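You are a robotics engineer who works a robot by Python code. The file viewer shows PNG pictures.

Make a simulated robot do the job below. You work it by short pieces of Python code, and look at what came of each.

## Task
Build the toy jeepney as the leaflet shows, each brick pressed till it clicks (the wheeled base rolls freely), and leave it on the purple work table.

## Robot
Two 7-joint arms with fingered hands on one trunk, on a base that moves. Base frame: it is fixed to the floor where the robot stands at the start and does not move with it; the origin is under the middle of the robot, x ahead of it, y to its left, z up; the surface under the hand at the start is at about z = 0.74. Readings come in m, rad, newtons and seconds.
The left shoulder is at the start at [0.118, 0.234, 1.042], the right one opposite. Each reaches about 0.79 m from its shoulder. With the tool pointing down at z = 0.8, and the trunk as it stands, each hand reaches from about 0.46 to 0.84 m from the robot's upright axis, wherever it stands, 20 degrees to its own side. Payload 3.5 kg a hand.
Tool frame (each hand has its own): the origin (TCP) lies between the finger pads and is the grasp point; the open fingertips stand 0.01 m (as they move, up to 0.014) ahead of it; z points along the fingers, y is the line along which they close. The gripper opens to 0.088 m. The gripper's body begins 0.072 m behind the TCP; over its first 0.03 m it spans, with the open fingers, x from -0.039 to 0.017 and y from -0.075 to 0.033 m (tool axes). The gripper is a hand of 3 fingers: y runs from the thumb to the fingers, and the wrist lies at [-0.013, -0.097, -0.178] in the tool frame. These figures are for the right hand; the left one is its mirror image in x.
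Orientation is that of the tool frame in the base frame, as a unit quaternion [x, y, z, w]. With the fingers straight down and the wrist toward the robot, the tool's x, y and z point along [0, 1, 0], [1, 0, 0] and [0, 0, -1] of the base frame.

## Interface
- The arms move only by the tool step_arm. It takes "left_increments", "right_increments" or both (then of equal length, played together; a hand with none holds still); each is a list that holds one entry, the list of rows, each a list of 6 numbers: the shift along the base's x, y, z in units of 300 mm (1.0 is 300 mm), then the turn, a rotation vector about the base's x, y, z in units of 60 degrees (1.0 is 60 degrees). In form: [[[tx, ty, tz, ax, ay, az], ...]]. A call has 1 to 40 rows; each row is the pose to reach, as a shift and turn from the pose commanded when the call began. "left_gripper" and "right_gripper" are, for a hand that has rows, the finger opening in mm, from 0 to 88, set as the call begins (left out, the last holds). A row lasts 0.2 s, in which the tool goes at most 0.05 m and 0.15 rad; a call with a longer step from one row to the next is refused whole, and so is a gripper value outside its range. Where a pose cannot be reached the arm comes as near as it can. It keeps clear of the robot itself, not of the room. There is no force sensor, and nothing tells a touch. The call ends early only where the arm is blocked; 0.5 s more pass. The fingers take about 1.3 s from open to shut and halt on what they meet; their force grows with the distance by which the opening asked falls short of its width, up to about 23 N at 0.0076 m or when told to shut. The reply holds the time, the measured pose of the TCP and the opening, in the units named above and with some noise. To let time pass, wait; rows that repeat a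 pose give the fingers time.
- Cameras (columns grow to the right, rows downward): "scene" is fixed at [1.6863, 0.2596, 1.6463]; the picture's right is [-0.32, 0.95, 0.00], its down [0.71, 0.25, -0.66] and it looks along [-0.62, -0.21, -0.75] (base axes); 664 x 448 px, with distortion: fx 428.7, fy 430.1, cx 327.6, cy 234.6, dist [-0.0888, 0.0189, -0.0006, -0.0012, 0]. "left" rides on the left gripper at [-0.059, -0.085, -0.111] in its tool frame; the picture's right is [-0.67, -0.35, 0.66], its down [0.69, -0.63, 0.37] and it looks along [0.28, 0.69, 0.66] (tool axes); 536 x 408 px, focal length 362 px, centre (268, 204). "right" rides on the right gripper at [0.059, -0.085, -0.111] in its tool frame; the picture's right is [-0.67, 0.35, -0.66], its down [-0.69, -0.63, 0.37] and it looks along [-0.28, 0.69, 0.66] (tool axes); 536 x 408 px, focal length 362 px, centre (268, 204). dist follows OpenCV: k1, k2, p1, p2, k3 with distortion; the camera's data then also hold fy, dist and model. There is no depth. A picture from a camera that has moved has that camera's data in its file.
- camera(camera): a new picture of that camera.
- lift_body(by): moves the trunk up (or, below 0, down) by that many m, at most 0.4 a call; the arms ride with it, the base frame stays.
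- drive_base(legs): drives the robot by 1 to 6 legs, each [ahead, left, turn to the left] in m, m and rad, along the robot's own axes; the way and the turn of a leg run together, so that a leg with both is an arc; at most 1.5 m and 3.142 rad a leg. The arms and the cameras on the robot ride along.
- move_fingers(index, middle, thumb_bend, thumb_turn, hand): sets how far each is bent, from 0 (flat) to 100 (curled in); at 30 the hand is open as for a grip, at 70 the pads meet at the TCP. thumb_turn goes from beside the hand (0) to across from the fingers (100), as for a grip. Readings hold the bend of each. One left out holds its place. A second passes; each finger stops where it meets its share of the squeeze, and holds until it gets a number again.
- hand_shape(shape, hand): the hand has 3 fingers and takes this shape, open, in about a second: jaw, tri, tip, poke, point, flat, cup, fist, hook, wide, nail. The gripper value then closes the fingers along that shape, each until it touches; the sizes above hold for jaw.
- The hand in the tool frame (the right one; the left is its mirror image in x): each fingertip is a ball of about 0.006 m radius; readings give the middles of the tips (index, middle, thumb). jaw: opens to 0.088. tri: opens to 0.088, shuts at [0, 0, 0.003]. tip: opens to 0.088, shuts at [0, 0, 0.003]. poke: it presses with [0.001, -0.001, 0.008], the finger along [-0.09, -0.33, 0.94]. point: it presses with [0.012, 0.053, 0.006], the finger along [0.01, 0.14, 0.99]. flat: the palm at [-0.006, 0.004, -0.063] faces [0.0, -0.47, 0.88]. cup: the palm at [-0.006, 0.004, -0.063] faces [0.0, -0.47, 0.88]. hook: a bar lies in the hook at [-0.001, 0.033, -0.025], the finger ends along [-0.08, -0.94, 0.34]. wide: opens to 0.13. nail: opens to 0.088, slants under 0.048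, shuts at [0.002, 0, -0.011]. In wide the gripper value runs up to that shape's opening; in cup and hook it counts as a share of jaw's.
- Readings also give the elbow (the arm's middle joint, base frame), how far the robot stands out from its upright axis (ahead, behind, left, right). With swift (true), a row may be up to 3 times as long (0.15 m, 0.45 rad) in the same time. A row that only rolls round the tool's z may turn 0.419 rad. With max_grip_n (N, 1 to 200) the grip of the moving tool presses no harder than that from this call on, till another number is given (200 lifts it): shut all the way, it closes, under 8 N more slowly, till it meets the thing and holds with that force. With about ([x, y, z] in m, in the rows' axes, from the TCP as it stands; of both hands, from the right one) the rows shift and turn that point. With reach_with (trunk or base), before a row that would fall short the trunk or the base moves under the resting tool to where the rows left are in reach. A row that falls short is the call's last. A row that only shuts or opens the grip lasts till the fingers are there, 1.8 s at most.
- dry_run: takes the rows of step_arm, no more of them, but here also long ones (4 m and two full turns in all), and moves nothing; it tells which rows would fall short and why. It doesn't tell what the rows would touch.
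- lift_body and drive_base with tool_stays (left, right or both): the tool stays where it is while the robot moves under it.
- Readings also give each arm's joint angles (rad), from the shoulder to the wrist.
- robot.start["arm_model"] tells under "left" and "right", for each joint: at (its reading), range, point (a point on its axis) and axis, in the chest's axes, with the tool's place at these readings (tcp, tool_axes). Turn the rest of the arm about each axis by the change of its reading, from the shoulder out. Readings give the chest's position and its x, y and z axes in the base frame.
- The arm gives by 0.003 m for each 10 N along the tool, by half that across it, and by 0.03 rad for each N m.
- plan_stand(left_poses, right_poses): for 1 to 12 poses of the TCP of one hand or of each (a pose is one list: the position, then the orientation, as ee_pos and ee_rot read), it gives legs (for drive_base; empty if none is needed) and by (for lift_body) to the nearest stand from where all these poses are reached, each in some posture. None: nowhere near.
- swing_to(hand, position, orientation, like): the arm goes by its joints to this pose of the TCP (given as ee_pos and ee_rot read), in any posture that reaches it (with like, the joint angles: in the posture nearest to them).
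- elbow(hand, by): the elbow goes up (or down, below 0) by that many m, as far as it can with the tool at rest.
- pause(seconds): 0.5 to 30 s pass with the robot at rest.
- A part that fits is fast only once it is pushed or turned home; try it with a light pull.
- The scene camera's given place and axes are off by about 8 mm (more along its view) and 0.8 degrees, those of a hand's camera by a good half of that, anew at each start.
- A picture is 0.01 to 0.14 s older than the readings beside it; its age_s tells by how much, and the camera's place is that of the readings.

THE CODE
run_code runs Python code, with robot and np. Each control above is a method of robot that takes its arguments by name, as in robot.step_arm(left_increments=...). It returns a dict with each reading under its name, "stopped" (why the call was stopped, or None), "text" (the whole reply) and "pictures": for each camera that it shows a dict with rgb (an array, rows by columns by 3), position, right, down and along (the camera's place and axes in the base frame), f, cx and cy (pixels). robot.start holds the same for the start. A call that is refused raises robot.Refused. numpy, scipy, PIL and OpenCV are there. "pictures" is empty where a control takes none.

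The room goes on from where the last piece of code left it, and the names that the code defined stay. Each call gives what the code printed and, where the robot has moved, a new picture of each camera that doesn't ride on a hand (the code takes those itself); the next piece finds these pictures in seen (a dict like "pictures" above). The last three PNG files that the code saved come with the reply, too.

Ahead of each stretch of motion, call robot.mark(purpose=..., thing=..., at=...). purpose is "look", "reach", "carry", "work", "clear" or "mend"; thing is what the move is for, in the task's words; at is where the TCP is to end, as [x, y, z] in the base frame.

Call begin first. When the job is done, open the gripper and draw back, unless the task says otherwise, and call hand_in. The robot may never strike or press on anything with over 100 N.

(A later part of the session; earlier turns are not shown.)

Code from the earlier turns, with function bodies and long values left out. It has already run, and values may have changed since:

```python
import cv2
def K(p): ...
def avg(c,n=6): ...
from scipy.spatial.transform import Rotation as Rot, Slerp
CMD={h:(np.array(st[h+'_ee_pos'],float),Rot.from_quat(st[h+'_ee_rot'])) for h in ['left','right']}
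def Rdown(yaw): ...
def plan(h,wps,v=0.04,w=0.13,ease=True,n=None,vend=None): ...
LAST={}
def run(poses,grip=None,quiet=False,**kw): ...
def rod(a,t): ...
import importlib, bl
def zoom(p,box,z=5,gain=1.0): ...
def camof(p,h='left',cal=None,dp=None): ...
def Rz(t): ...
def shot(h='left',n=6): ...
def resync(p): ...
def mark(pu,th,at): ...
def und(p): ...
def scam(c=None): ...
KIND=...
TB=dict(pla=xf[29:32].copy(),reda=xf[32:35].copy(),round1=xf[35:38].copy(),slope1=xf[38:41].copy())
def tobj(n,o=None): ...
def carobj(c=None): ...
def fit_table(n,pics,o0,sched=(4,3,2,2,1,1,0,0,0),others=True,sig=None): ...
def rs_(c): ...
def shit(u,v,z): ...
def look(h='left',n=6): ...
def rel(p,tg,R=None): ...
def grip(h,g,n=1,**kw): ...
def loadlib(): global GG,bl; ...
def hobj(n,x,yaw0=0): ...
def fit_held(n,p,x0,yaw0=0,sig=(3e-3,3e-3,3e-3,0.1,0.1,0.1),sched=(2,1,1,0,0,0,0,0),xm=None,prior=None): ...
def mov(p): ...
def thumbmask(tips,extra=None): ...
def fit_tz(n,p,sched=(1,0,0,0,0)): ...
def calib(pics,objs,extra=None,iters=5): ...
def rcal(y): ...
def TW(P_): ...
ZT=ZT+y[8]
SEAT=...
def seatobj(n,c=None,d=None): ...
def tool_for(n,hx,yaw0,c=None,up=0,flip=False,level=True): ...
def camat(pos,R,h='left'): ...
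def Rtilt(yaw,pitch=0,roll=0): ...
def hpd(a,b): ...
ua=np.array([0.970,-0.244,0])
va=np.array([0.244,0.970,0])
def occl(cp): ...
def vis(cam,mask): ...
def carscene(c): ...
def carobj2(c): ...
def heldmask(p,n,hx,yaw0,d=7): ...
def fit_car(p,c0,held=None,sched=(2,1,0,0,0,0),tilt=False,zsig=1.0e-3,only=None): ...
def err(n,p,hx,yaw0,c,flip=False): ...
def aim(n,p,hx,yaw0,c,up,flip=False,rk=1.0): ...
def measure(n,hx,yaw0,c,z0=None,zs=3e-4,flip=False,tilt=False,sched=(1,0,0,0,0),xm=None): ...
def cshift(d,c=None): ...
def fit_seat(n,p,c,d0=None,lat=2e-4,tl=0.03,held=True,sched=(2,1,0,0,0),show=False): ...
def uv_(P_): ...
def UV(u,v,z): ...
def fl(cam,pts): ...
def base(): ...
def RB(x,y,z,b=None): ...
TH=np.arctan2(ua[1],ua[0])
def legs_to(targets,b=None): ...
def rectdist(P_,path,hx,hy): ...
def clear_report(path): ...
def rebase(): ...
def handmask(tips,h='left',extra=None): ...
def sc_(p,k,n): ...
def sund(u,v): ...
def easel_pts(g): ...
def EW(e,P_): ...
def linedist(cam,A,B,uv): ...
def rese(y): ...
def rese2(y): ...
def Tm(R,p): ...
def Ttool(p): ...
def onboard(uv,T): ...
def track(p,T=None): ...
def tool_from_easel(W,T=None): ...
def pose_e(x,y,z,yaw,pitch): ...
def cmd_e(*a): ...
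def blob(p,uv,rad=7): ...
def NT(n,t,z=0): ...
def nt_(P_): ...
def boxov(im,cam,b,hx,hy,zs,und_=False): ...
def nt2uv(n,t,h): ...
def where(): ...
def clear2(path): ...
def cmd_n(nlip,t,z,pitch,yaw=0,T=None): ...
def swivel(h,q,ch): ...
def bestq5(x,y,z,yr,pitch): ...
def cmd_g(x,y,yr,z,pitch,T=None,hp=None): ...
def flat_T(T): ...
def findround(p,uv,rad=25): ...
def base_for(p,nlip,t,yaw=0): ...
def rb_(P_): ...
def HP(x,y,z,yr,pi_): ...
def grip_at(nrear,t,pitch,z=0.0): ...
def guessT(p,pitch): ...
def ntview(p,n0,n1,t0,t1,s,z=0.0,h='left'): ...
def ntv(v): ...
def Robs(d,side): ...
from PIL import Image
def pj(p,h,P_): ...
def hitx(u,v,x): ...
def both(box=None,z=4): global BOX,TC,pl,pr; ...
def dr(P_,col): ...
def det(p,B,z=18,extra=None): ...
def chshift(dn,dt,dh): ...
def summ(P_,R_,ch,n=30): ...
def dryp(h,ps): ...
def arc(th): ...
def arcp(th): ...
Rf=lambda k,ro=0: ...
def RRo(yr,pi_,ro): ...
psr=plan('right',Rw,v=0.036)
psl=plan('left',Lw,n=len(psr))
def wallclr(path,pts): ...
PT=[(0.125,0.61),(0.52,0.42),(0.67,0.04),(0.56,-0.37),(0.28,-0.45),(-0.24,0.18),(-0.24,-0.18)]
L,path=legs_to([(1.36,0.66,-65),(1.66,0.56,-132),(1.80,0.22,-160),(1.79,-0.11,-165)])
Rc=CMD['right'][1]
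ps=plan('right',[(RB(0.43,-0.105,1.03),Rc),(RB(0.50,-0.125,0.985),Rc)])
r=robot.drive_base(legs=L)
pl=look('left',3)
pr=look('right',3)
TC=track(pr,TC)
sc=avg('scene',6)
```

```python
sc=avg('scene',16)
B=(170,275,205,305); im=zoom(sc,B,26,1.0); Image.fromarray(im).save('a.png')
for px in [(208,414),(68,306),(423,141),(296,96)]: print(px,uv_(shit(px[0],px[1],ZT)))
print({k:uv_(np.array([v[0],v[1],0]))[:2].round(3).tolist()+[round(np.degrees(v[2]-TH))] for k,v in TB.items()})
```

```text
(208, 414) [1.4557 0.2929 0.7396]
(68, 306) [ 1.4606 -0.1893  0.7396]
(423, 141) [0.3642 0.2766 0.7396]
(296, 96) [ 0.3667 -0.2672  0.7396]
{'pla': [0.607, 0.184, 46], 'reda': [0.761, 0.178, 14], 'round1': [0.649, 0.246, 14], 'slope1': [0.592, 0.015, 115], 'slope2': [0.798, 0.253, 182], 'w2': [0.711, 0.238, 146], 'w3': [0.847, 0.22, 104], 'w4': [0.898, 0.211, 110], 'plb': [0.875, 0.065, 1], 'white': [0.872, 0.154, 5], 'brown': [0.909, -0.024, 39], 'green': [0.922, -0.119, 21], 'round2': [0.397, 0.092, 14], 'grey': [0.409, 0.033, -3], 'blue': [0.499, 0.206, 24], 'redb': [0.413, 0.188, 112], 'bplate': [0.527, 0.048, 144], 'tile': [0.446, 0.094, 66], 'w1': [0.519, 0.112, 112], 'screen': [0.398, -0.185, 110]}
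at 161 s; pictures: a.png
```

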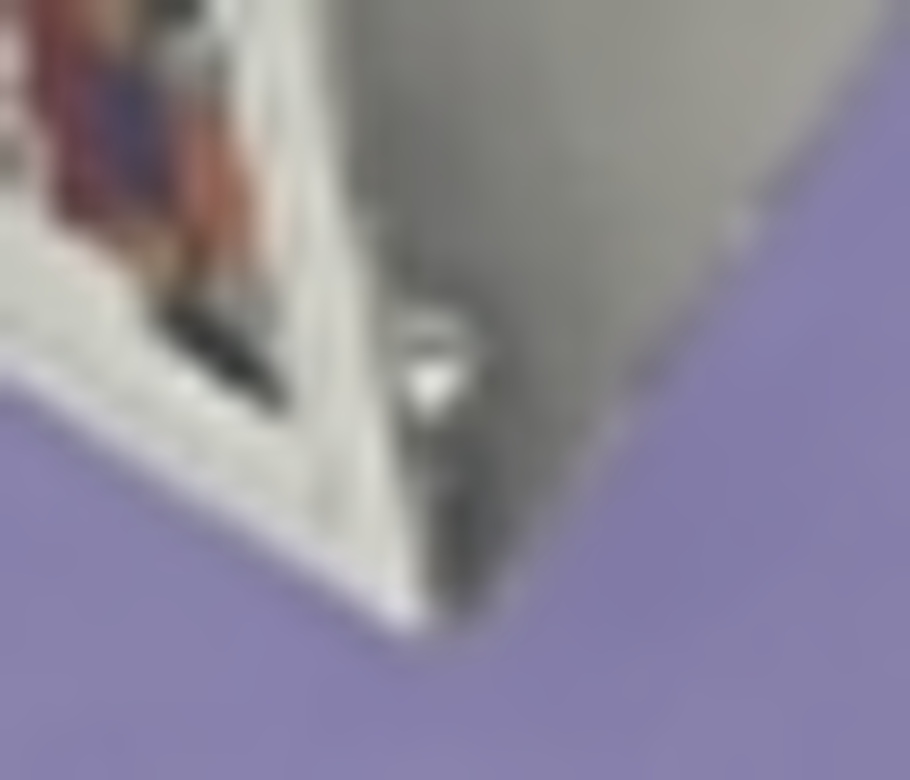

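```python
Wc=pr['W']; yw=TH+np.pi/2
def PE(u,v,z,pit,yaw=yw,ro=0):
    q=UV(u,v,z); return tool_from_easel(pose_e(q[0],q[1],z,yaw,pit)@Tm(rod(np.array([0,1.,0]),np.radians(ro)),[0,0,0]),TC)
Rw=[PE(1.40,-0.122,ZT+0.03,18,ro=-1.2),PE(1.42,-0.127,ZT+0.003,17.5,ro=-0.5),PE(1.42,-0.127,ZT+0.0005,13),PE(1.42,-0.127,ZT,8),PE(1.42,-0.127,ZT,2.0)]
ps=plan('right',Rw,v=0.02,w=0.06); print(len(ps),dryp('right',ps)); print([rb_(w[0]).tolist() for w in Rw]); print((Rdown(np.degrees(base()[2])).inv()*Rw[-1][1]).as_euler('zxy',degrees=True))
r=LAST['r']; print(r['stands out'],r['chest position'])
```

```text
14 every row is in reach
[[0.3977, -0.0698, 1.046], [0.3809, -0.0641, 1.0185], [0.4015, -0.0707, 1.0107], [0.4242, -0.0756, 1.0022], [0.4505, -0.0813, 0.9901]]
[ 4.4254 15.7072 -1.1896]
[0.522, 0.26, 0.606, 0.442] [1.612, -0.5403, 1.0398]
at 161 s; pictures: scene
```

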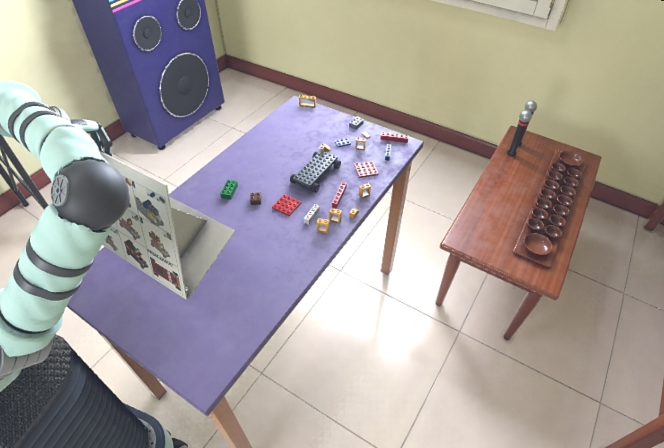

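```python
mark('mend','fallen white round brick',ps[-1][0]); r=run({'right':ps}); print(r['right_joint angles'])
pr=look('right',3); TC=track(pr,TC); print({k:uv_(v).tolist() for k,v in pr['EP'].items()})
sc=avg('scene',6); Image.fromarray(zoom(sc,(100,160,360,380),4)).save('a.png')
```

```text
right at [ 1.2224 -0.4388  0.992 ] err mm [1.6 0.2 1.9] deg [ 0.29  0.05 -0.1 ] w 0.0 rows 14 t 164.5
[2.395, 1.1, -1.609, 2.094, -1.913, 1.707, -2.128]
true [ 1.2205 -0.4373  0.9901] yaw 172.83 off mm [-0.26  1.75 -0.02] deg [ 0.15  0.09 -0.22]
slip mm [-0.7 -2.1  0.8] deg [-3.2  4.2  6.3] med px 0.03 | yaw,pitch,roll [76.1  3.1 -0. ] z {'bF': 0.7394, 'bN': 0.7393, 'lF': 0.7495, 'lN': 0.7495}
{'bF': [1.4147, 0.0848, 0.7394], 'bN': [1.4166, -0.3347, 0.7393], 'lF': [1.226, 0.084, 0.7495], 'lN': [1.2279, -0.3355, 0.7495], 'tF': [1.2778, 0.0842, 1.0104], 'tN': [1.2796, -0.3354, 1.0103]}
at 164 s; pictures: scene, a.png
```

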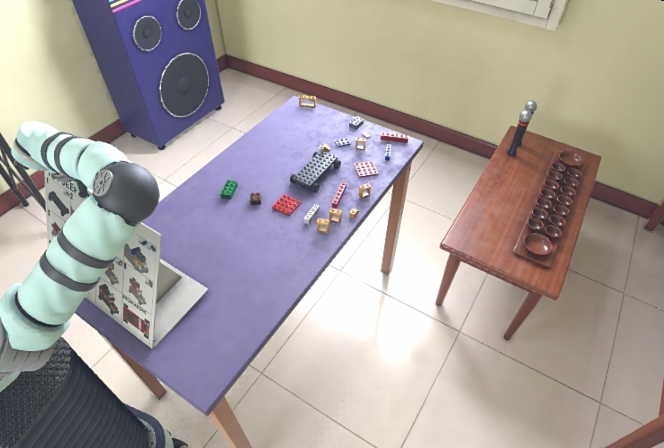

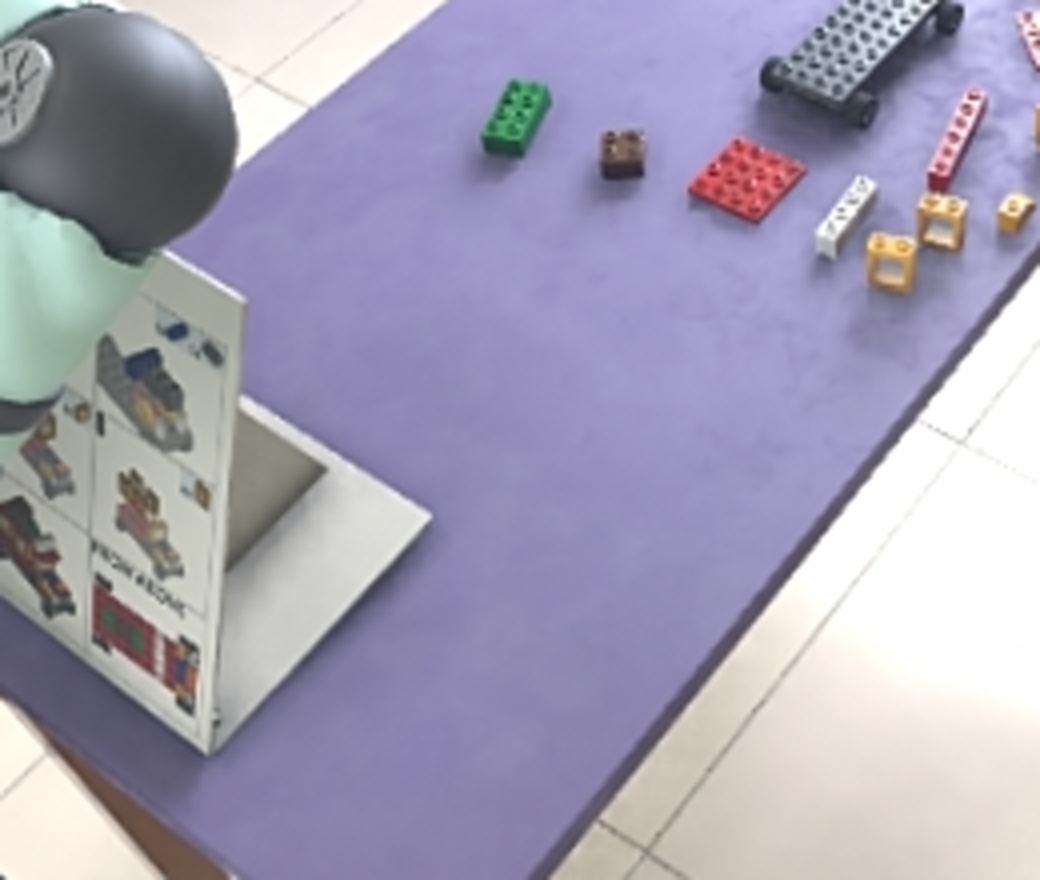

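```python
def rot_about(pose,P_,ax,deg):
    Q=Rot.from_rotvec(np.array(ax)*np.radians(deg)); return (P_+Q.apply(pose[0]-P_),Q*pose[1])
EP=pr['EP']; ax=(EP['bF']-EP['bN']); ax/=np.linalg.norm(ax); rear=(EP['bF']+EP['bN'])/2; fw=np.cross([0,0,1],ax); lip=rear+fw*0.189
c0=CMD['right']; flat=rot_about(c0,rear,ax,-3.1); flat=(flat[0]-[0,0,0.0005],flat[1])
ps=[rot_about(c0,rear,ax,-a) for a in (0.8,1.8,2.6)]+[flat]+[rot_about(flat,lip,ax,-a) for a in (0.5,1.0)]; ps+=[ps[-1]]*8
mark('mend','fallen white round brick',ps[-1][0]); r=run({'right':ps})
sa=avg('scene',1); pr=look('right',3); TC=track(pr,TC); print({k:uv_(v).tolist() for k,v in pr['EP'].items()})
sc=avg('scene',6); Image.fromarray(zoom(sc,(100,160,360,380),4)).save('a.png')
```

```text
right at [ 1.2045 -0.4347  0.9845] err mm [0.9 0.1 1.1] deg [0.06 0.33 0.01] w 0.0 rows 14 t 167.3
true [ 1.2026 -0.4329  0.9837] yaw 173.07 off mm [-1.07  1.91  0.3 ] deg [ 0.05  0.41 -0.18]
slip mm [-0.9 -2.2  0.9] deg [-4.1  4.   6.6] med px 0.03 | yaw,pitch,roll [76.   0.1 -0.1] z {'bF': 0.7399, 'bN': 0.7395, 'lF': 0.7403, 'lN': 0.7399}
{'bF': [1.4095, 0.0849, 0.7399], 'bN': [1.4105, -0.3346, 0.7395], 'lF': [1.2205, 0.0844, 0.7403], 'lN': [1.2216, -0.3351, 0.7399], 'tF': [1.2588, 0.0843, 1.0035], 'tN': [1.2599, -0.3353, 1.0031]}
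at 167 s; pictures: scene, a.png
```

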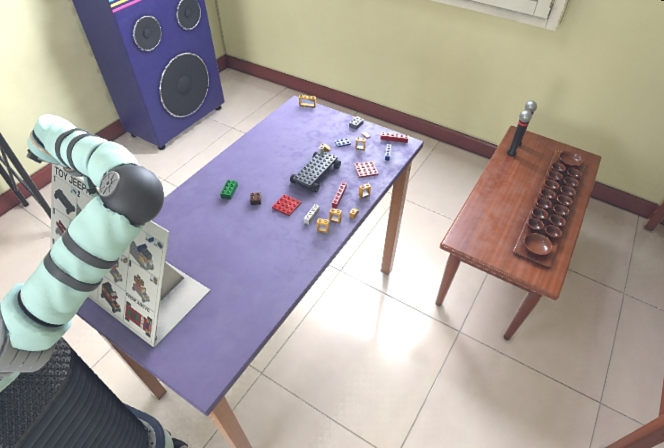

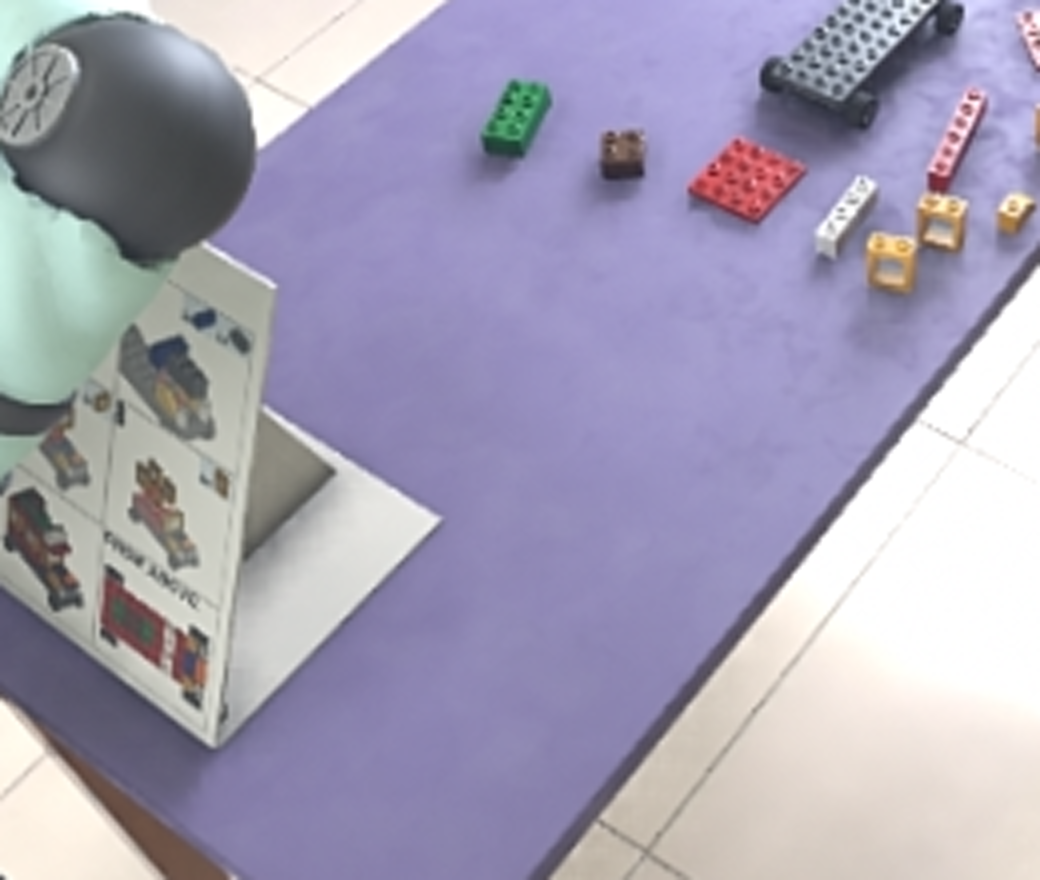

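```python
c0=CMD['right']; dn=np.array([0,0,-0.003])
ps=[(c0[0]+dn,c0[1])]+[(c0[0]+dn+fw*0.0075*k,Rot.from_rotvec(-ax*np.radians(2.5*k))*c0[1]) for k in (0.3,0.65,1.0)]; ps+=[ps[-1]]*6
mark('mend','fallen white round brick',ps[-1][0]); r=run({'right':ps})
sa=avg('scene',1); pr=look('right',3); TC=track(pr,TC); print({k:uv_(v).tolist() for k,v in pr['EP'].items()})
sc=avg('scene',6); Image.fromarray(zoom(sc,(100,160,360,380),4)).save('a.png')
```

```text
right at [ 1.1988 -0.4331  0.9838] err mm [ 2.4 -0.1  3.4] deg [0.17 0.14 0.07] w 0.0 rows 10 t 169.6
true [ 1.1978 -0.4315  0.9842] yaw 173.40 off mm [1.42 1.51 3.86] deg [0.1  0.28 0.06]
slip mm [-1.1 -2.8  0.3] deg [-5.2  4.1  6.7] med px 0.03 | yaw,pitch,roll [76.2 -1.3  0. ] z {'bF': 0.7446, 'bN': 0.7446, 'lF': 0.7403, 'lN': 0.7403}
{'bF': [1.4104, 0.0855, 0.7446], 'bN': [1.4124, -0.3341, 0.7446], 'lF': [1.2215, 0.0846, 0.7403], 'lN': [1.2235, -0.335, 0.7403], 'tF': [1.2531, 0.0847, 1.0044], 'tN': [1.2552, -0.3348, 1.0044]}
at 170 s; pictures: scene, a.png
```

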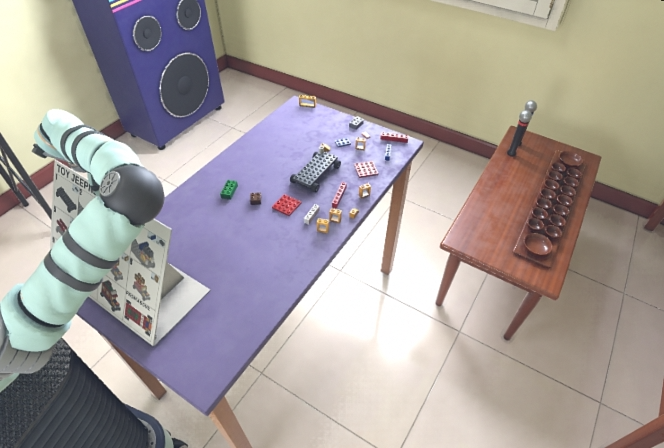

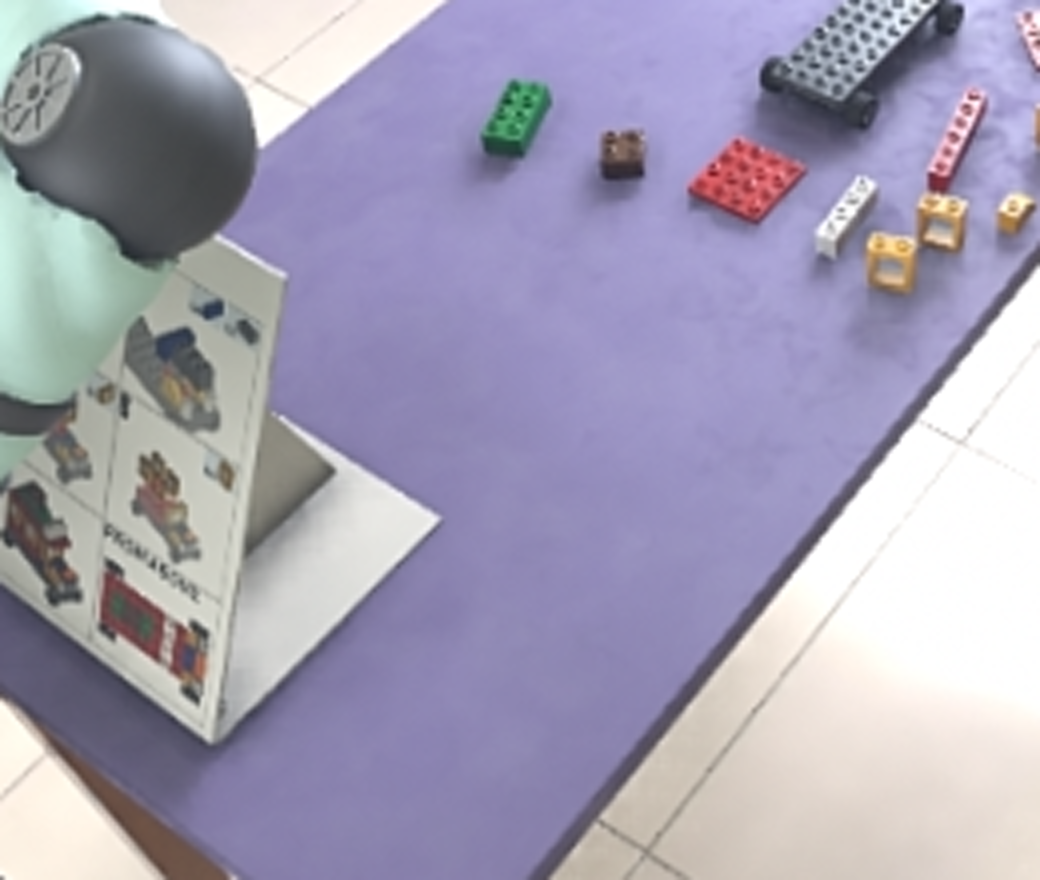

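```python
c0=CMD['right']; lip=(pr['EP']['lF']+pr['EP']['lN'])/2
ps=[rot_about(c0,lip,ax,-a) for a in (0.5,1.0)]; ps+=[ps[-1]]*8
mark('mend','fallen white round brick',ps[-1][0]); r=run({'right':ps})
sa=avg('scene',1); pr=look('right',3); TC=track(pr,TC); print({k:uv_(v).tolist() for k,v in pr['EP'].items()})
sc=avg('scene',6); Image.fromarray(zoom(sc,(100,160,360,380),4)).save('a.png')
```

```text
right at [ 1.1934 -0.4323  0.9857] err mm [ 1.1 -0.3  4.6] deg [ 0.04 -0.01 -0.  ] w 0.0 rows 10 t 171.7
true [ 1.1934 -0.4306  0.984 ] yaw 173.28 off mm [1.09 1.36 2.95] deg [-0.07  0.08 -0.18]
slip mm [-0.4 -2.8  0.3] deg [-5.5  3.9  6.6] med px 0.03 | yaw,pitch,roll [76.1 -2.3 -0. ] z {'bF': 0.7469, 'bN': 0.7467, 'lF': 0.7394, 'lN': 0.7393}
{'bF': [1.4102, 0.0845, 0.7469], 'bN': [1.4117, -0.3351, 0.7467], 'lF': [1.2214, 0.0838, 0.7394], 'lN': [1.2229, -0.3357, 0.7393], 'tF': [1.2487, 0.0838, 1.004], 'tN': [1.2501, -0.3357, 1.0038]}
at 172 s; pictures: scene, a.png
```

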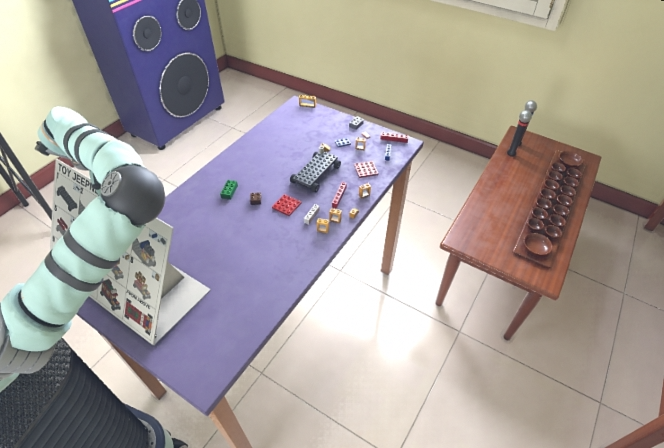

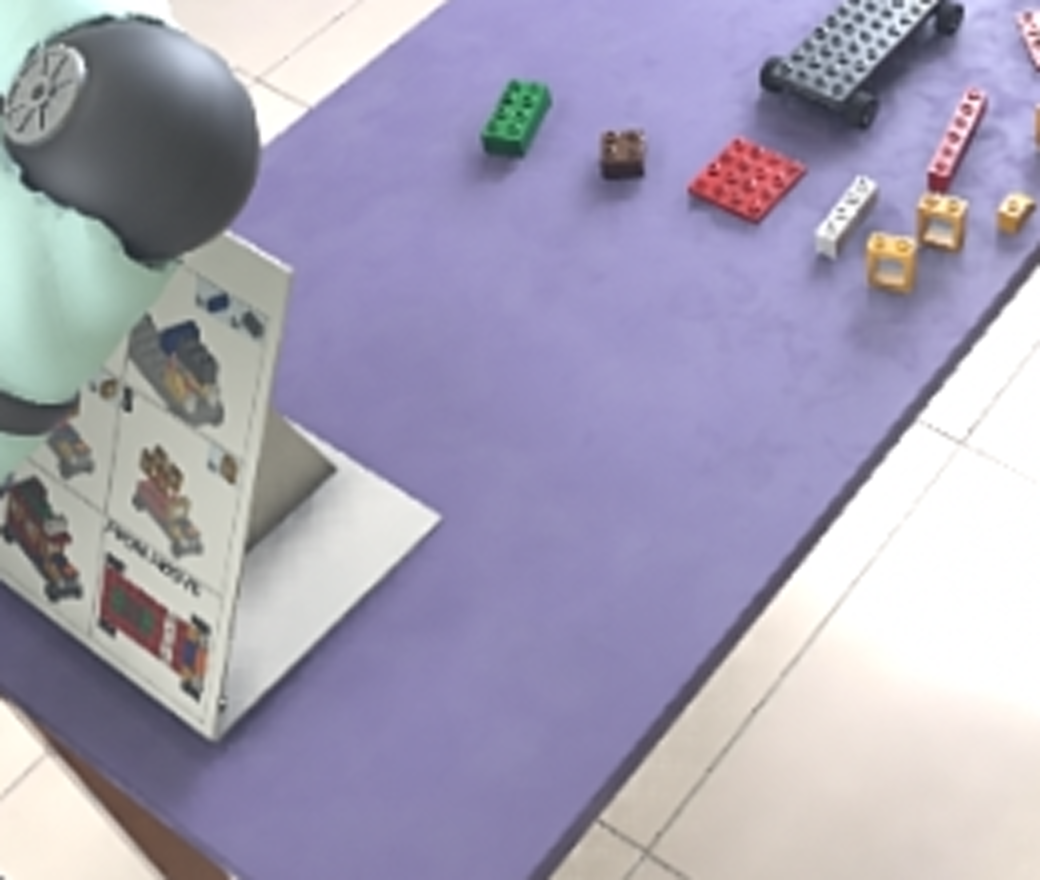

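```python
def tipmore(a):
    global pr,TC,sc,sa
    c0=CMD['right']; lip=(pr['EP']['lF']+pr['EP']['lN'])/2
    ps=[rot_about(c0,lip,ax,-x) for x in (a*0.6,a)]; ps+=[ps[-1]]*6
    mark('mend','fallen white round brick',ps[-1][0]); r=run({'right':ps})
    sa=avg('scene',1); pr=look('right',3); TC=track(pr,TC); print({k:uv_(v).tolist() for k,v in pr['EP'].items()})
    sc=avg('scene',6); Image.fromarray(zoom(sc,(100,160,360,380),4)).save('a.png')
tipmore(1.2)
```

```text
right at [ 1.189  -0.43    0.9849] err mm [1.6 0.8 3. ] deg [-0.14  0.25 -0.02] w 0.0 rows 8 t 173.5
true [ 1.1886 -0.4296  0.9846] yaw 173.48 off mm [1.2  1.11 2.71] deg [-0.3   0.22 -0.15]
slip mm [-0.4 -2.9  0.2] deg [-5.6  3.7  6.6] med px 0.03 | yaw,pitch,roll [76.2 -3.3  0. ] z {'bF': 0.75, 'bN': 0.7504, 'lF': 0.7392, 'lN': 0.7395}
{'bF': [1.4092, 0.0843, 0.75], 'bN': [1.4115, -0.3353, 0.7504], 'lF': [1.2206, 0.0832, 0.7392], 'lN': [1.2228, -0.3363, 0.7395], 'tF': [1.243, 0.0836, 1.0042], 'tN': [1.2453, -0.336, 1.0045]}
at 174 s; pictures: scene, a.png
```

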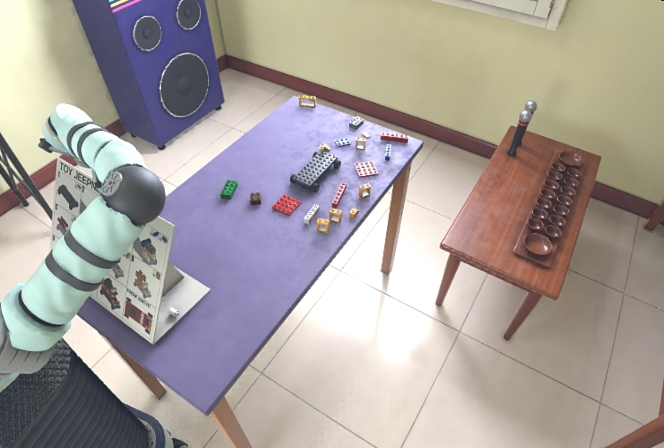

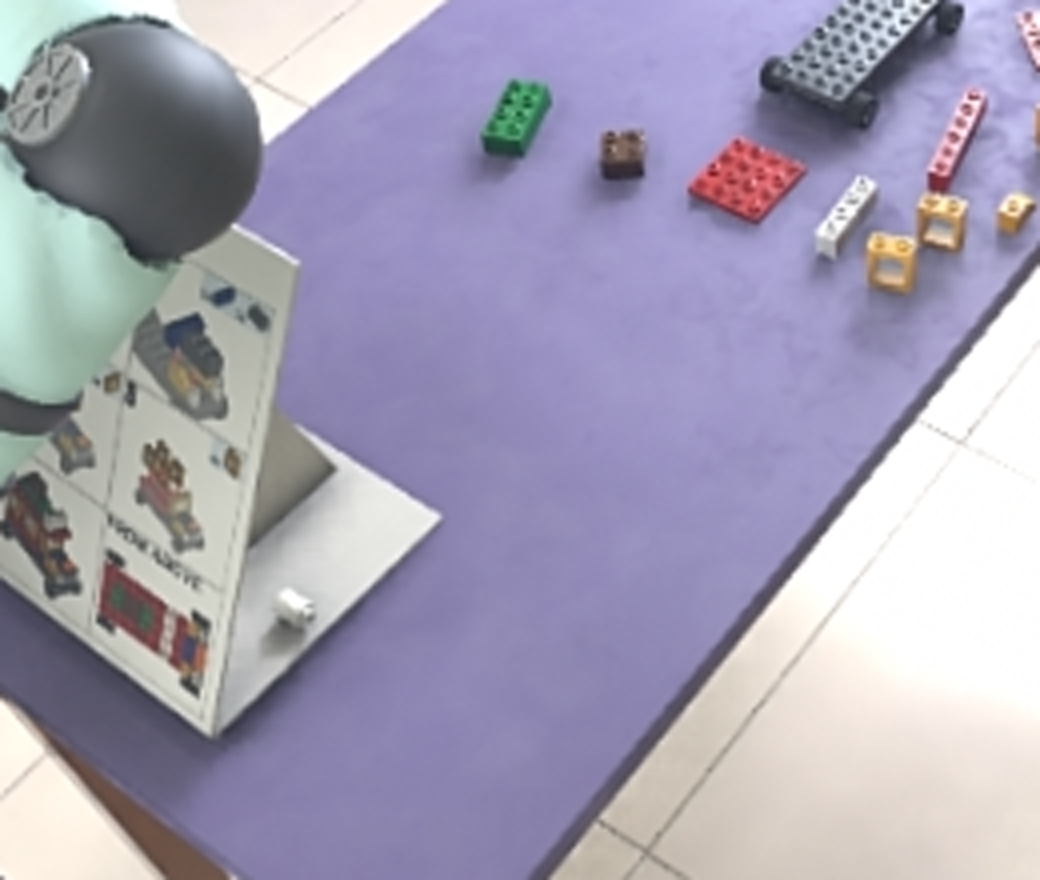

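```python
s2=avg('scene',2); print(np.abs(s2['rgb'][300:325,160:190].astype(float)-sa['rgb'][300:325,160:190]).max())
tipmore(1.1)
```

```text
3.0
right at [ 1.1848 -0.4268  0.9875] err mm [2.  2.8 5. ] deg [-0.07  0.17 -0.14] w 0.0 rows 8 t 175.2
true [ 1.1824 -0.4287  0.9866] yaw 173.42 off mm [-0.44  0.91  4.14] deg [-0.12  0.23 -0.2 ]
slip mm [ 0.  -3.   0.4] deg [-5.4  3.7  6.5] med px 0.03 | yaw,pitch,roll [76.2 -4.5 -0.1] z {'bF': 0.7557, 'bN': 0.7552, 'lF': 0.7408, 'lN': 0.7403}
{'bF': [1.4084, 0.0836, 0.7557], 'bN': [1.4104, -0.336, 0.7552], 'lF': [1.22, 0.0827, 0.7408], 'lN': [1.222, -0.3369, 0.7403], 'tF': [1.2368, 0.0825, 1.0062], 'tN': [1.2388, -0.3371, 1.0058]}
at 175 s; pictures: scene, a.png
```

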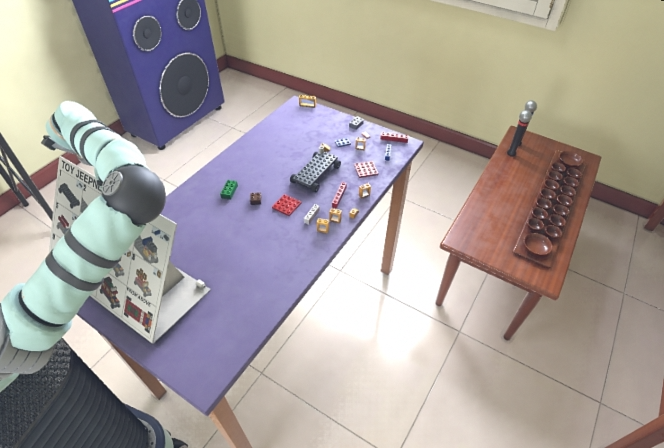

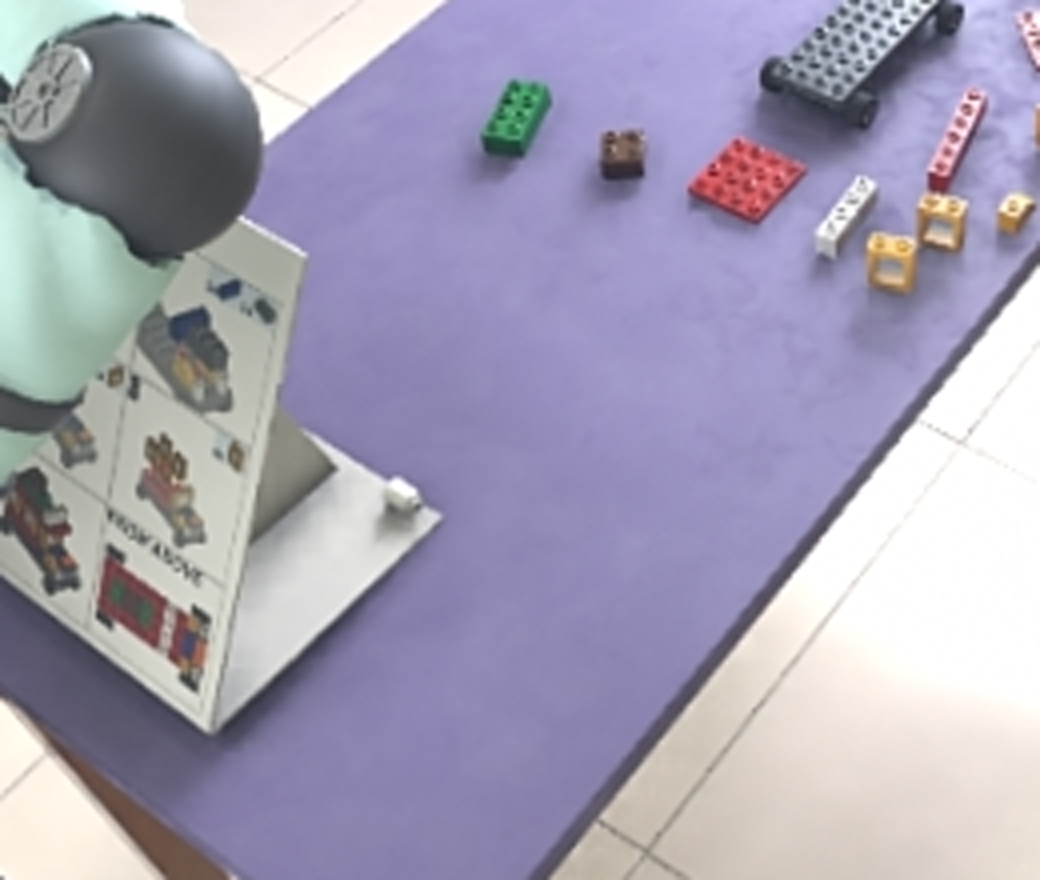

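```python
r=robot.pause(seconds=1.2); LAST['r']=r
sc=avg('scene',6); Image.fromarray(zoom(sc,(100,160,360,380),4)).save('a.png'); print(r['clock'])
```

```text
176.4
at 178 s; pictures: scene, a.png
```

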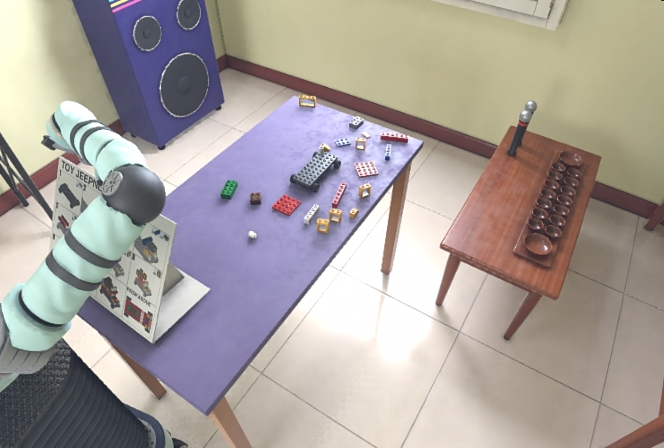

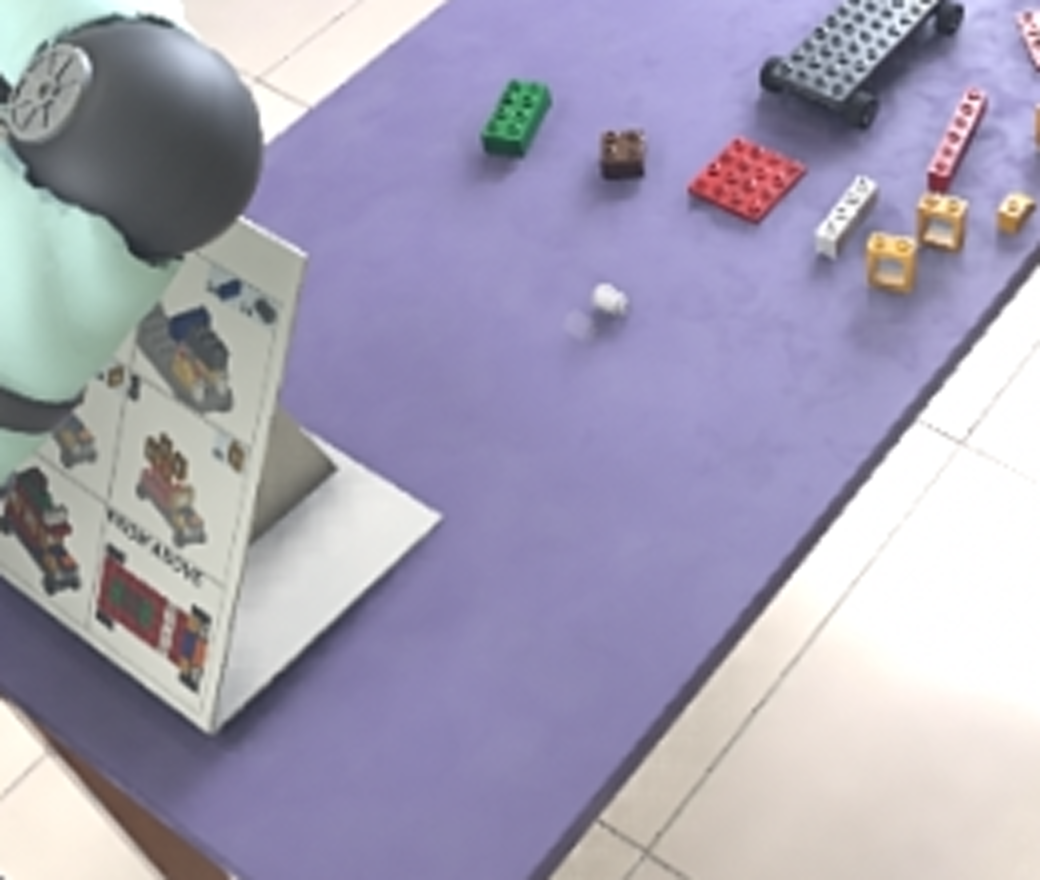

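```python
sc=avg('scene',16); B=(238,222,268,248); Image.fromarray(zoom(sc,B,30)).save('a.png')
print(uv_(shit(252.2,235.0,ZT+0.008)))
print(KIND); print(SEAT)
```

```text
[1.0257 0.0604 0.7476]
{'car': 'base', 'round1': 'round', 'round2': 'round', 'slope1': 'slope', 'slope2': 'slope', 'grey': 'b2x3', 'blue': 'b1x4', 'reda': 'b1x6', 'redb': 'b1x6', 'bplate': 'p2x3', 'tile': 'tile', 'w1': 'win2', 'w2': 'win2', 'w3': 'win2', 'w4': 'win2', 'pla': 'p4x4', 'plb': 'p4x4', 'white': 'b1x4', 'brown': 'b2x2', 'green': 'b2x4', 'screen': 'win4'}
{'round1': (0.072, -0.024, 0, 0), 'round2': (0.072, 0.024, 0, 0), 'slope1': (0.048, 0.024, 0, 0), 'slope2': (0.048, -0.024, 0, 0), 'grey': (0.056, 0, 0, 0), 'blue': (0.024, 0, 0, 90), 'reda': (-0.032, 0.024, 0, 0), 'redb': (-0.032, -0.024, 0, 0), 'bplate': (0.056, 0, 0.0192, 0), 'tile': (0.072, 0, 0.025599999999999998, 90), 'screen': (0.024, 0, 0.0192, 90), 'pla': (-0.048, 0, 0.0576, 0), 'plb': (0.016, 0, 0.0576, 0), 'green': (-0.032, 0, 0.06399999999999999, 0), 'brown': (-0.032, 0, 0.0832, 0), 'white': (0.024, 0, 0.06399999999999999, 90)}
at 178 s; pictures: a.png
```

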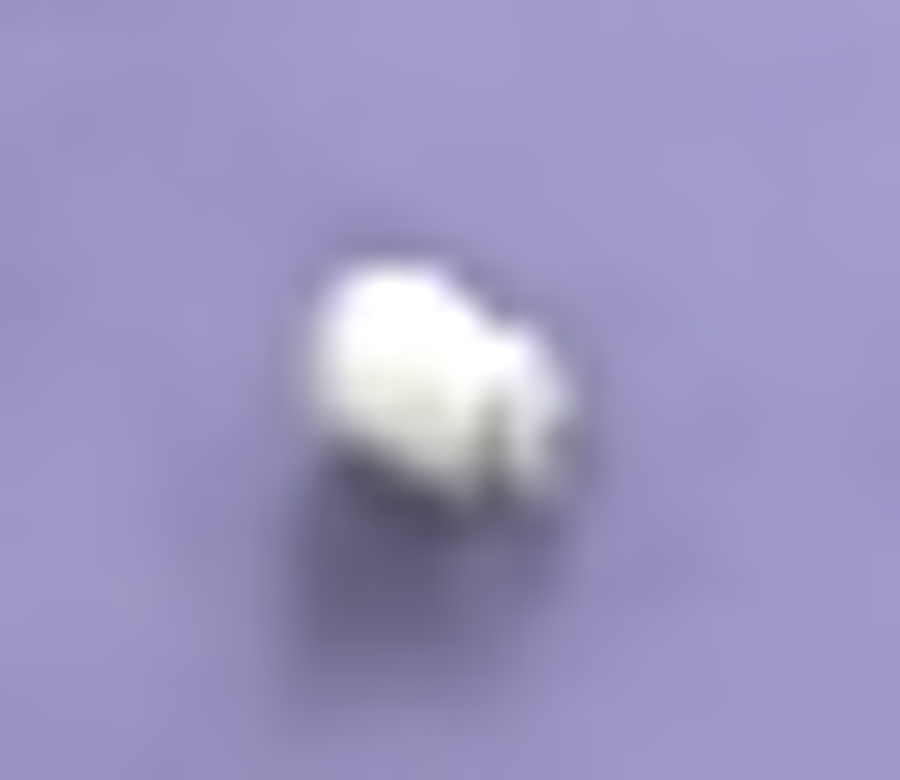

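```python
BR=shit(252.2,235.0,ZT+0.008)
def Rlean(ystud,phi):
    """left hand; stud direction ystud (world deg); phi>0 leans the wrist toward the stud"""
    R=Rdown(ystud+90); s=np.array([np.cos(np.radians(ystud)),np.sin(np.radians(ystud)),0]); return Rot.from_rotvec(np.cross([0,0,1],s)*np.radians(phi))*R
ys=np.degrees(TH)+90
print(Rlean(ys,22).as_matrix().T@np.c_[ua,va,[0,0,1]])
def asif(pose,uvh):
    """the pose that, from the present base, equals 'pose' seen from base uvh"""
    b=base(); q=UV(uvh[0],uvh[1],0); d=b[2]-(np.radians(uvh[2])+TH); Q=Rot.from_rotvec([0,0,d]); return (np.r_[b[:2],0]+Q.apply(pose[0]-q),Q*pose[1])
for S2 in [(1.70,0.10,180),(1.70,0.16,185),(1.70,0.06,190),(1.70,0.16,172)]:
    W_=[(BR+[0,0,0.07],Rlean(ys,15)),(BR+[0,0,0.004],Rlean(ys,22)),(BR+ua*0.03+[0,0,0.05],Rlean(ys,-15)),(BR+ua*0.05+[0,0,0.03],Rlean(ys,-55)),(BR+ua*0.05+[0,0,0.008],Rlean(ys,-62)),(BR+ua*0.05+[0,0,0.06],Rlean(ys,-20)),(BR+ua*0.05+[0,0,0.01],Rlean(ys,0))]
    ps=plan('left',[asif(w,S2) for w in W_],0.048,0.145,False); print(S2,len(ps),dryp('left',ps))
```

```text
[[ 0.     -0.9274  0.3746]
 [-1.0002 -0.      0.    ]
 [-0.     -0.3747 -0.9272]]
(1.7, 0.1, 180) 30 every row is in reach
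(1.7, 0.16, 185) 30 every row is in reach
(1.7, 0.06, 190) 32 left hand would fall short: row 10, 11, 12, 13, 14, 15, 16, 17, 18, 19, 31, 32 (row 10: the arm would meet the other arm; short by 0.012 m and 0.0 rad; another posture of the arm reaches the last pose; with reach_with the robot lo
(1.7, 0.16, 172) 27 every row is in reach
at 178 s; pictures: scene
```

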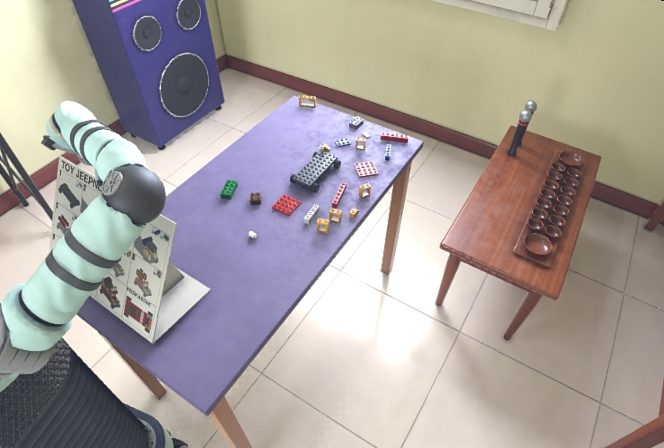

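```python
S2=(1.715,0.12,181); hd=np.degrees(base()[2]); c0=CMD['right']; lip=(pr['EP']['lF']+pr['EP']['lN'])/2
f0_=rot_about((c0[0]+[0,0,0.003],c0[1]),lip,ax,4.5); rear=lip-fw*0.189
k1=rot_about(f0_,rear,ax,8); k2=rot_about(f0_,rear,ax,15)
Rw=[f0_,(k1[0]+[0,0,0.002],k1[1]),(k2[0]+[0,0,0.012],k2[1]),(RB(0.40,-0.14,1.085),RRo(-9,0,2)),(RB(0.44,-0.40,1.10),RRo(-18,0,2))]
psr=plan('right',Rw,v=0.03,w=0.1); hov=asif((BR+[0,0,0.075],Rlean(ys,18)),S2)
psl=plan('left',[(RB(0.55,0.30,0.98),None),hov],v=0.04); psl=[CMD['left']]*(len(psr)+2-len(psl))+psl
print(len(psr),len(psl),dryp('right',psr),dryp('left',psl))
for i in range(0,len(psl),2): print(rb_(psr[min(i,len(psr)-1)][0]),rb_(psl[i][0]))
L,path=legs_to([S2]); print(L); clear2(path)
```

```text
17 19 every row is in reach every row is in reach
[ 0.477  -0.0867  0.9823] [0.4285 0.3686 1.0241]
[ 0.4279 -0.0763  1.0055] [0.4285 0.3686 1.0241]
[ 0.4009 -0.0842  1.0463] [0.4285 0.3686 1.0241]
[ 0.3998 -0.1313  1.0826] [0.4793 0.3464 1.0096]
[ 0.4031 -0.1905  1.0912] [0.5407 0.3084 0.9853]
[ 0.4099 -0.25    1.096 ] [0.589  0.2584 0.9538]
[ 0.4197 -0.3092  1.0987] [0.6299 0.2038 0.9196]
[ 0.4322 -0.3679  1.0999] [0.662 0.145 0.883]
[ 0.44 -0.4   1.1 ] [0.6837 0.0828 0.8444]
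[ 0.44 -0.4   1.1 ] [0.6909 0.0476 0.8226]
[[0.006394308295552228, -0.23520756106956411, -0.19438761414771655]]
legs 0.04 top 0.06 brick 0.352
at 178 s; pictures: scene
```

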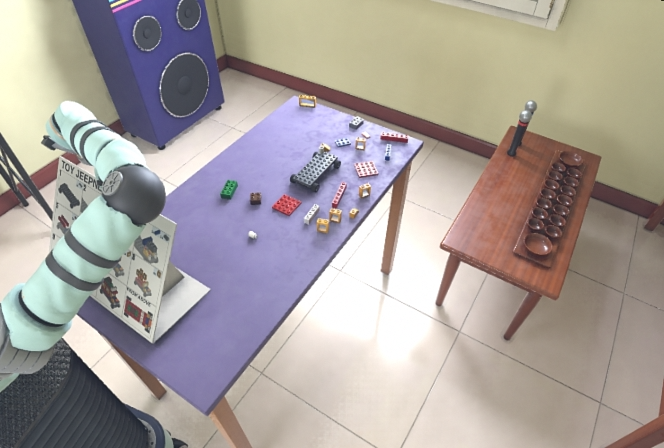

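```python
mark('mend','fallen white round brick',BR+[0,0,0.075]); r=run({'right':psr,'left':psl},{'left':34})
L,path=legs_to([S2]); r=robot.drive_base(legs=L); LAST['r']=r; print(r['stopped'],uv_(np.r_[base()[:2],0]),np.degrees(base()[2]-TH),r['left_joint angles'])
rebase(); pl=look('left',8); pr=look('right',3); TC=guessT(pr,18); TC=track(pr,TC); TC=track(pr,TC); print({k:rb_(v).tolist() for k,v in pr['EP'].items()})
def lobj(x): # lying brick: centre of the body x,y, stud direction, height
    s=np.array([np.cos(x[2]),np.sin(x[2]),0]); return ('round1','round',np.array([x[0],x[1],x[3]])-s*0.0096,np.c_[np.cross([0,0,1],s),[0,0,1],s])
def fit_lying(p,x0,fz=False,sched=(4,3,2,1,1,0,0,0)):
    cam=camof(p); v=bl.View(p['rgb'],lambda x:(cam,[lobj(x)]),handmask(p['tips']),1.1); x,sd=bl.solve([v],x0,[3e-4,3e-4,0.02,3e-4*fz],None,sched)
    print('lying',uv_(np.array([x[0],x[1],x[3]])),np.degrees(x[2]-TH).round(1),'sd',sd.round(4),'rms',round(v.rms,1)); return x,v
print(pj(pl,'left',BR))
Image.fromarray(np.hstack([pl['rgb'],pr['rgb']])).save('a.png')
```

```text
right at [ 1.2434 -0.1208  1.1018] err mm [ 1.  -0.1  1.8] deg [-0.05 -0.14  0.19] w 0.0 rows 19 t 183.3
left at [ 0.9748 -0.5565  0.8238] err mm [-1.4  2.9  1.2] deg [-0.24 -0.01 -0.22] w 0.0321 rows 19 t 183.3
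None [1.7205 0.1138 0.    ] 181.7097580089007 [1.593, 0.36, -1.005, 1.094, 1.121, -1.829, 1.421]
left [1.0259 0.0574 0.8218] 166.1
right [1.2648 0.5108 1.1002] 149.3
true [ 1.0087 -0.1945  0.8218] yaw 166.10 off mm [-0. -0.  0.] deg [-0.  0. -0.]
true [1.3509 0.1868 1.1002] yaw 149.25 off mm [0. 0. 0.] deg [0. 0. 0.]
slip mm [ 0.1 -1.9  1.4] deg [-2.3 -2.1 10.4] med px 0.04 | yaw,pitch,roll [49.8 17.9 -4. ] z {'bF': 0.8397, 'bN': 0.8118, 'lF': 0.8976, 'lN': 0.8698}
slip mm [ 0.1 -1.9  1.4] deg [-2.3 -2.1 10.4] med px 0.04 | yaw,pitch,roll [49.8 17.9 -4. ] z {'bF': 0.8397, 'bN': 0.8118, 'lF': 0.8976, 'lN': 0.8698}
{'bF': [0.2835, -0.5818, 0.8397], 'bN': [0.4868, -0.216, 0.8118], 'lF': [0.4425, -0.6658, 0.8976], 'lN': [0.6459, -0.2999, 0.8698], 'tF': [0.3482, -0.5952, 1.1361], 'tN': [0.5515, -0.2293, 1.1082]}
[[403.2989 284.3717]]
at 186 s; pictures: scene, a.png
```

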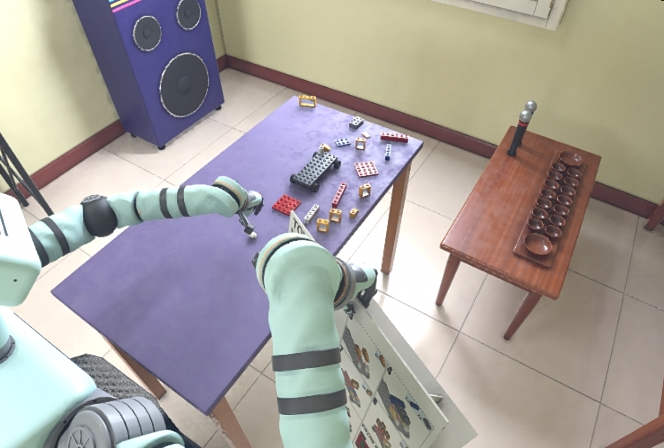

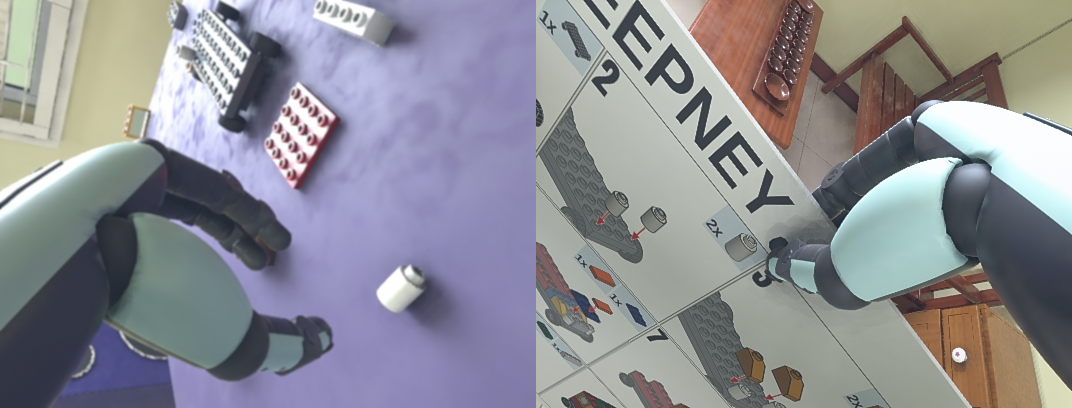

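```python
x0=np.array([BR[0],BR[1],np.radians(ys),ZT+0.008]); xl,v=fit_lying(pl,x0); xz,vz=fit_lying(pl,xl,True,(1,0,0,0,0))
bl.tile(list(v.show(xl,8))+[vz.show(xz,8)[1]],'a.png'); print(np.array(pl['tips'])*1e3)
```

```text
lying [1.026  0.0576 0.7476] 88.6 sd [0.0001 0.0001 0.0079 0.    ] rms 17.5
lying [1.0259 0.0575 0.7474] 88.8 sd [0.0003 0.0002 0.0084 0.0005] rms 17.5
[[ -5.4  22.5   4.4]
 [ 10.1  22.6   3.6]
 [  0.3 -23.2   3.5]]
at 186 s; pictures: a.png
```

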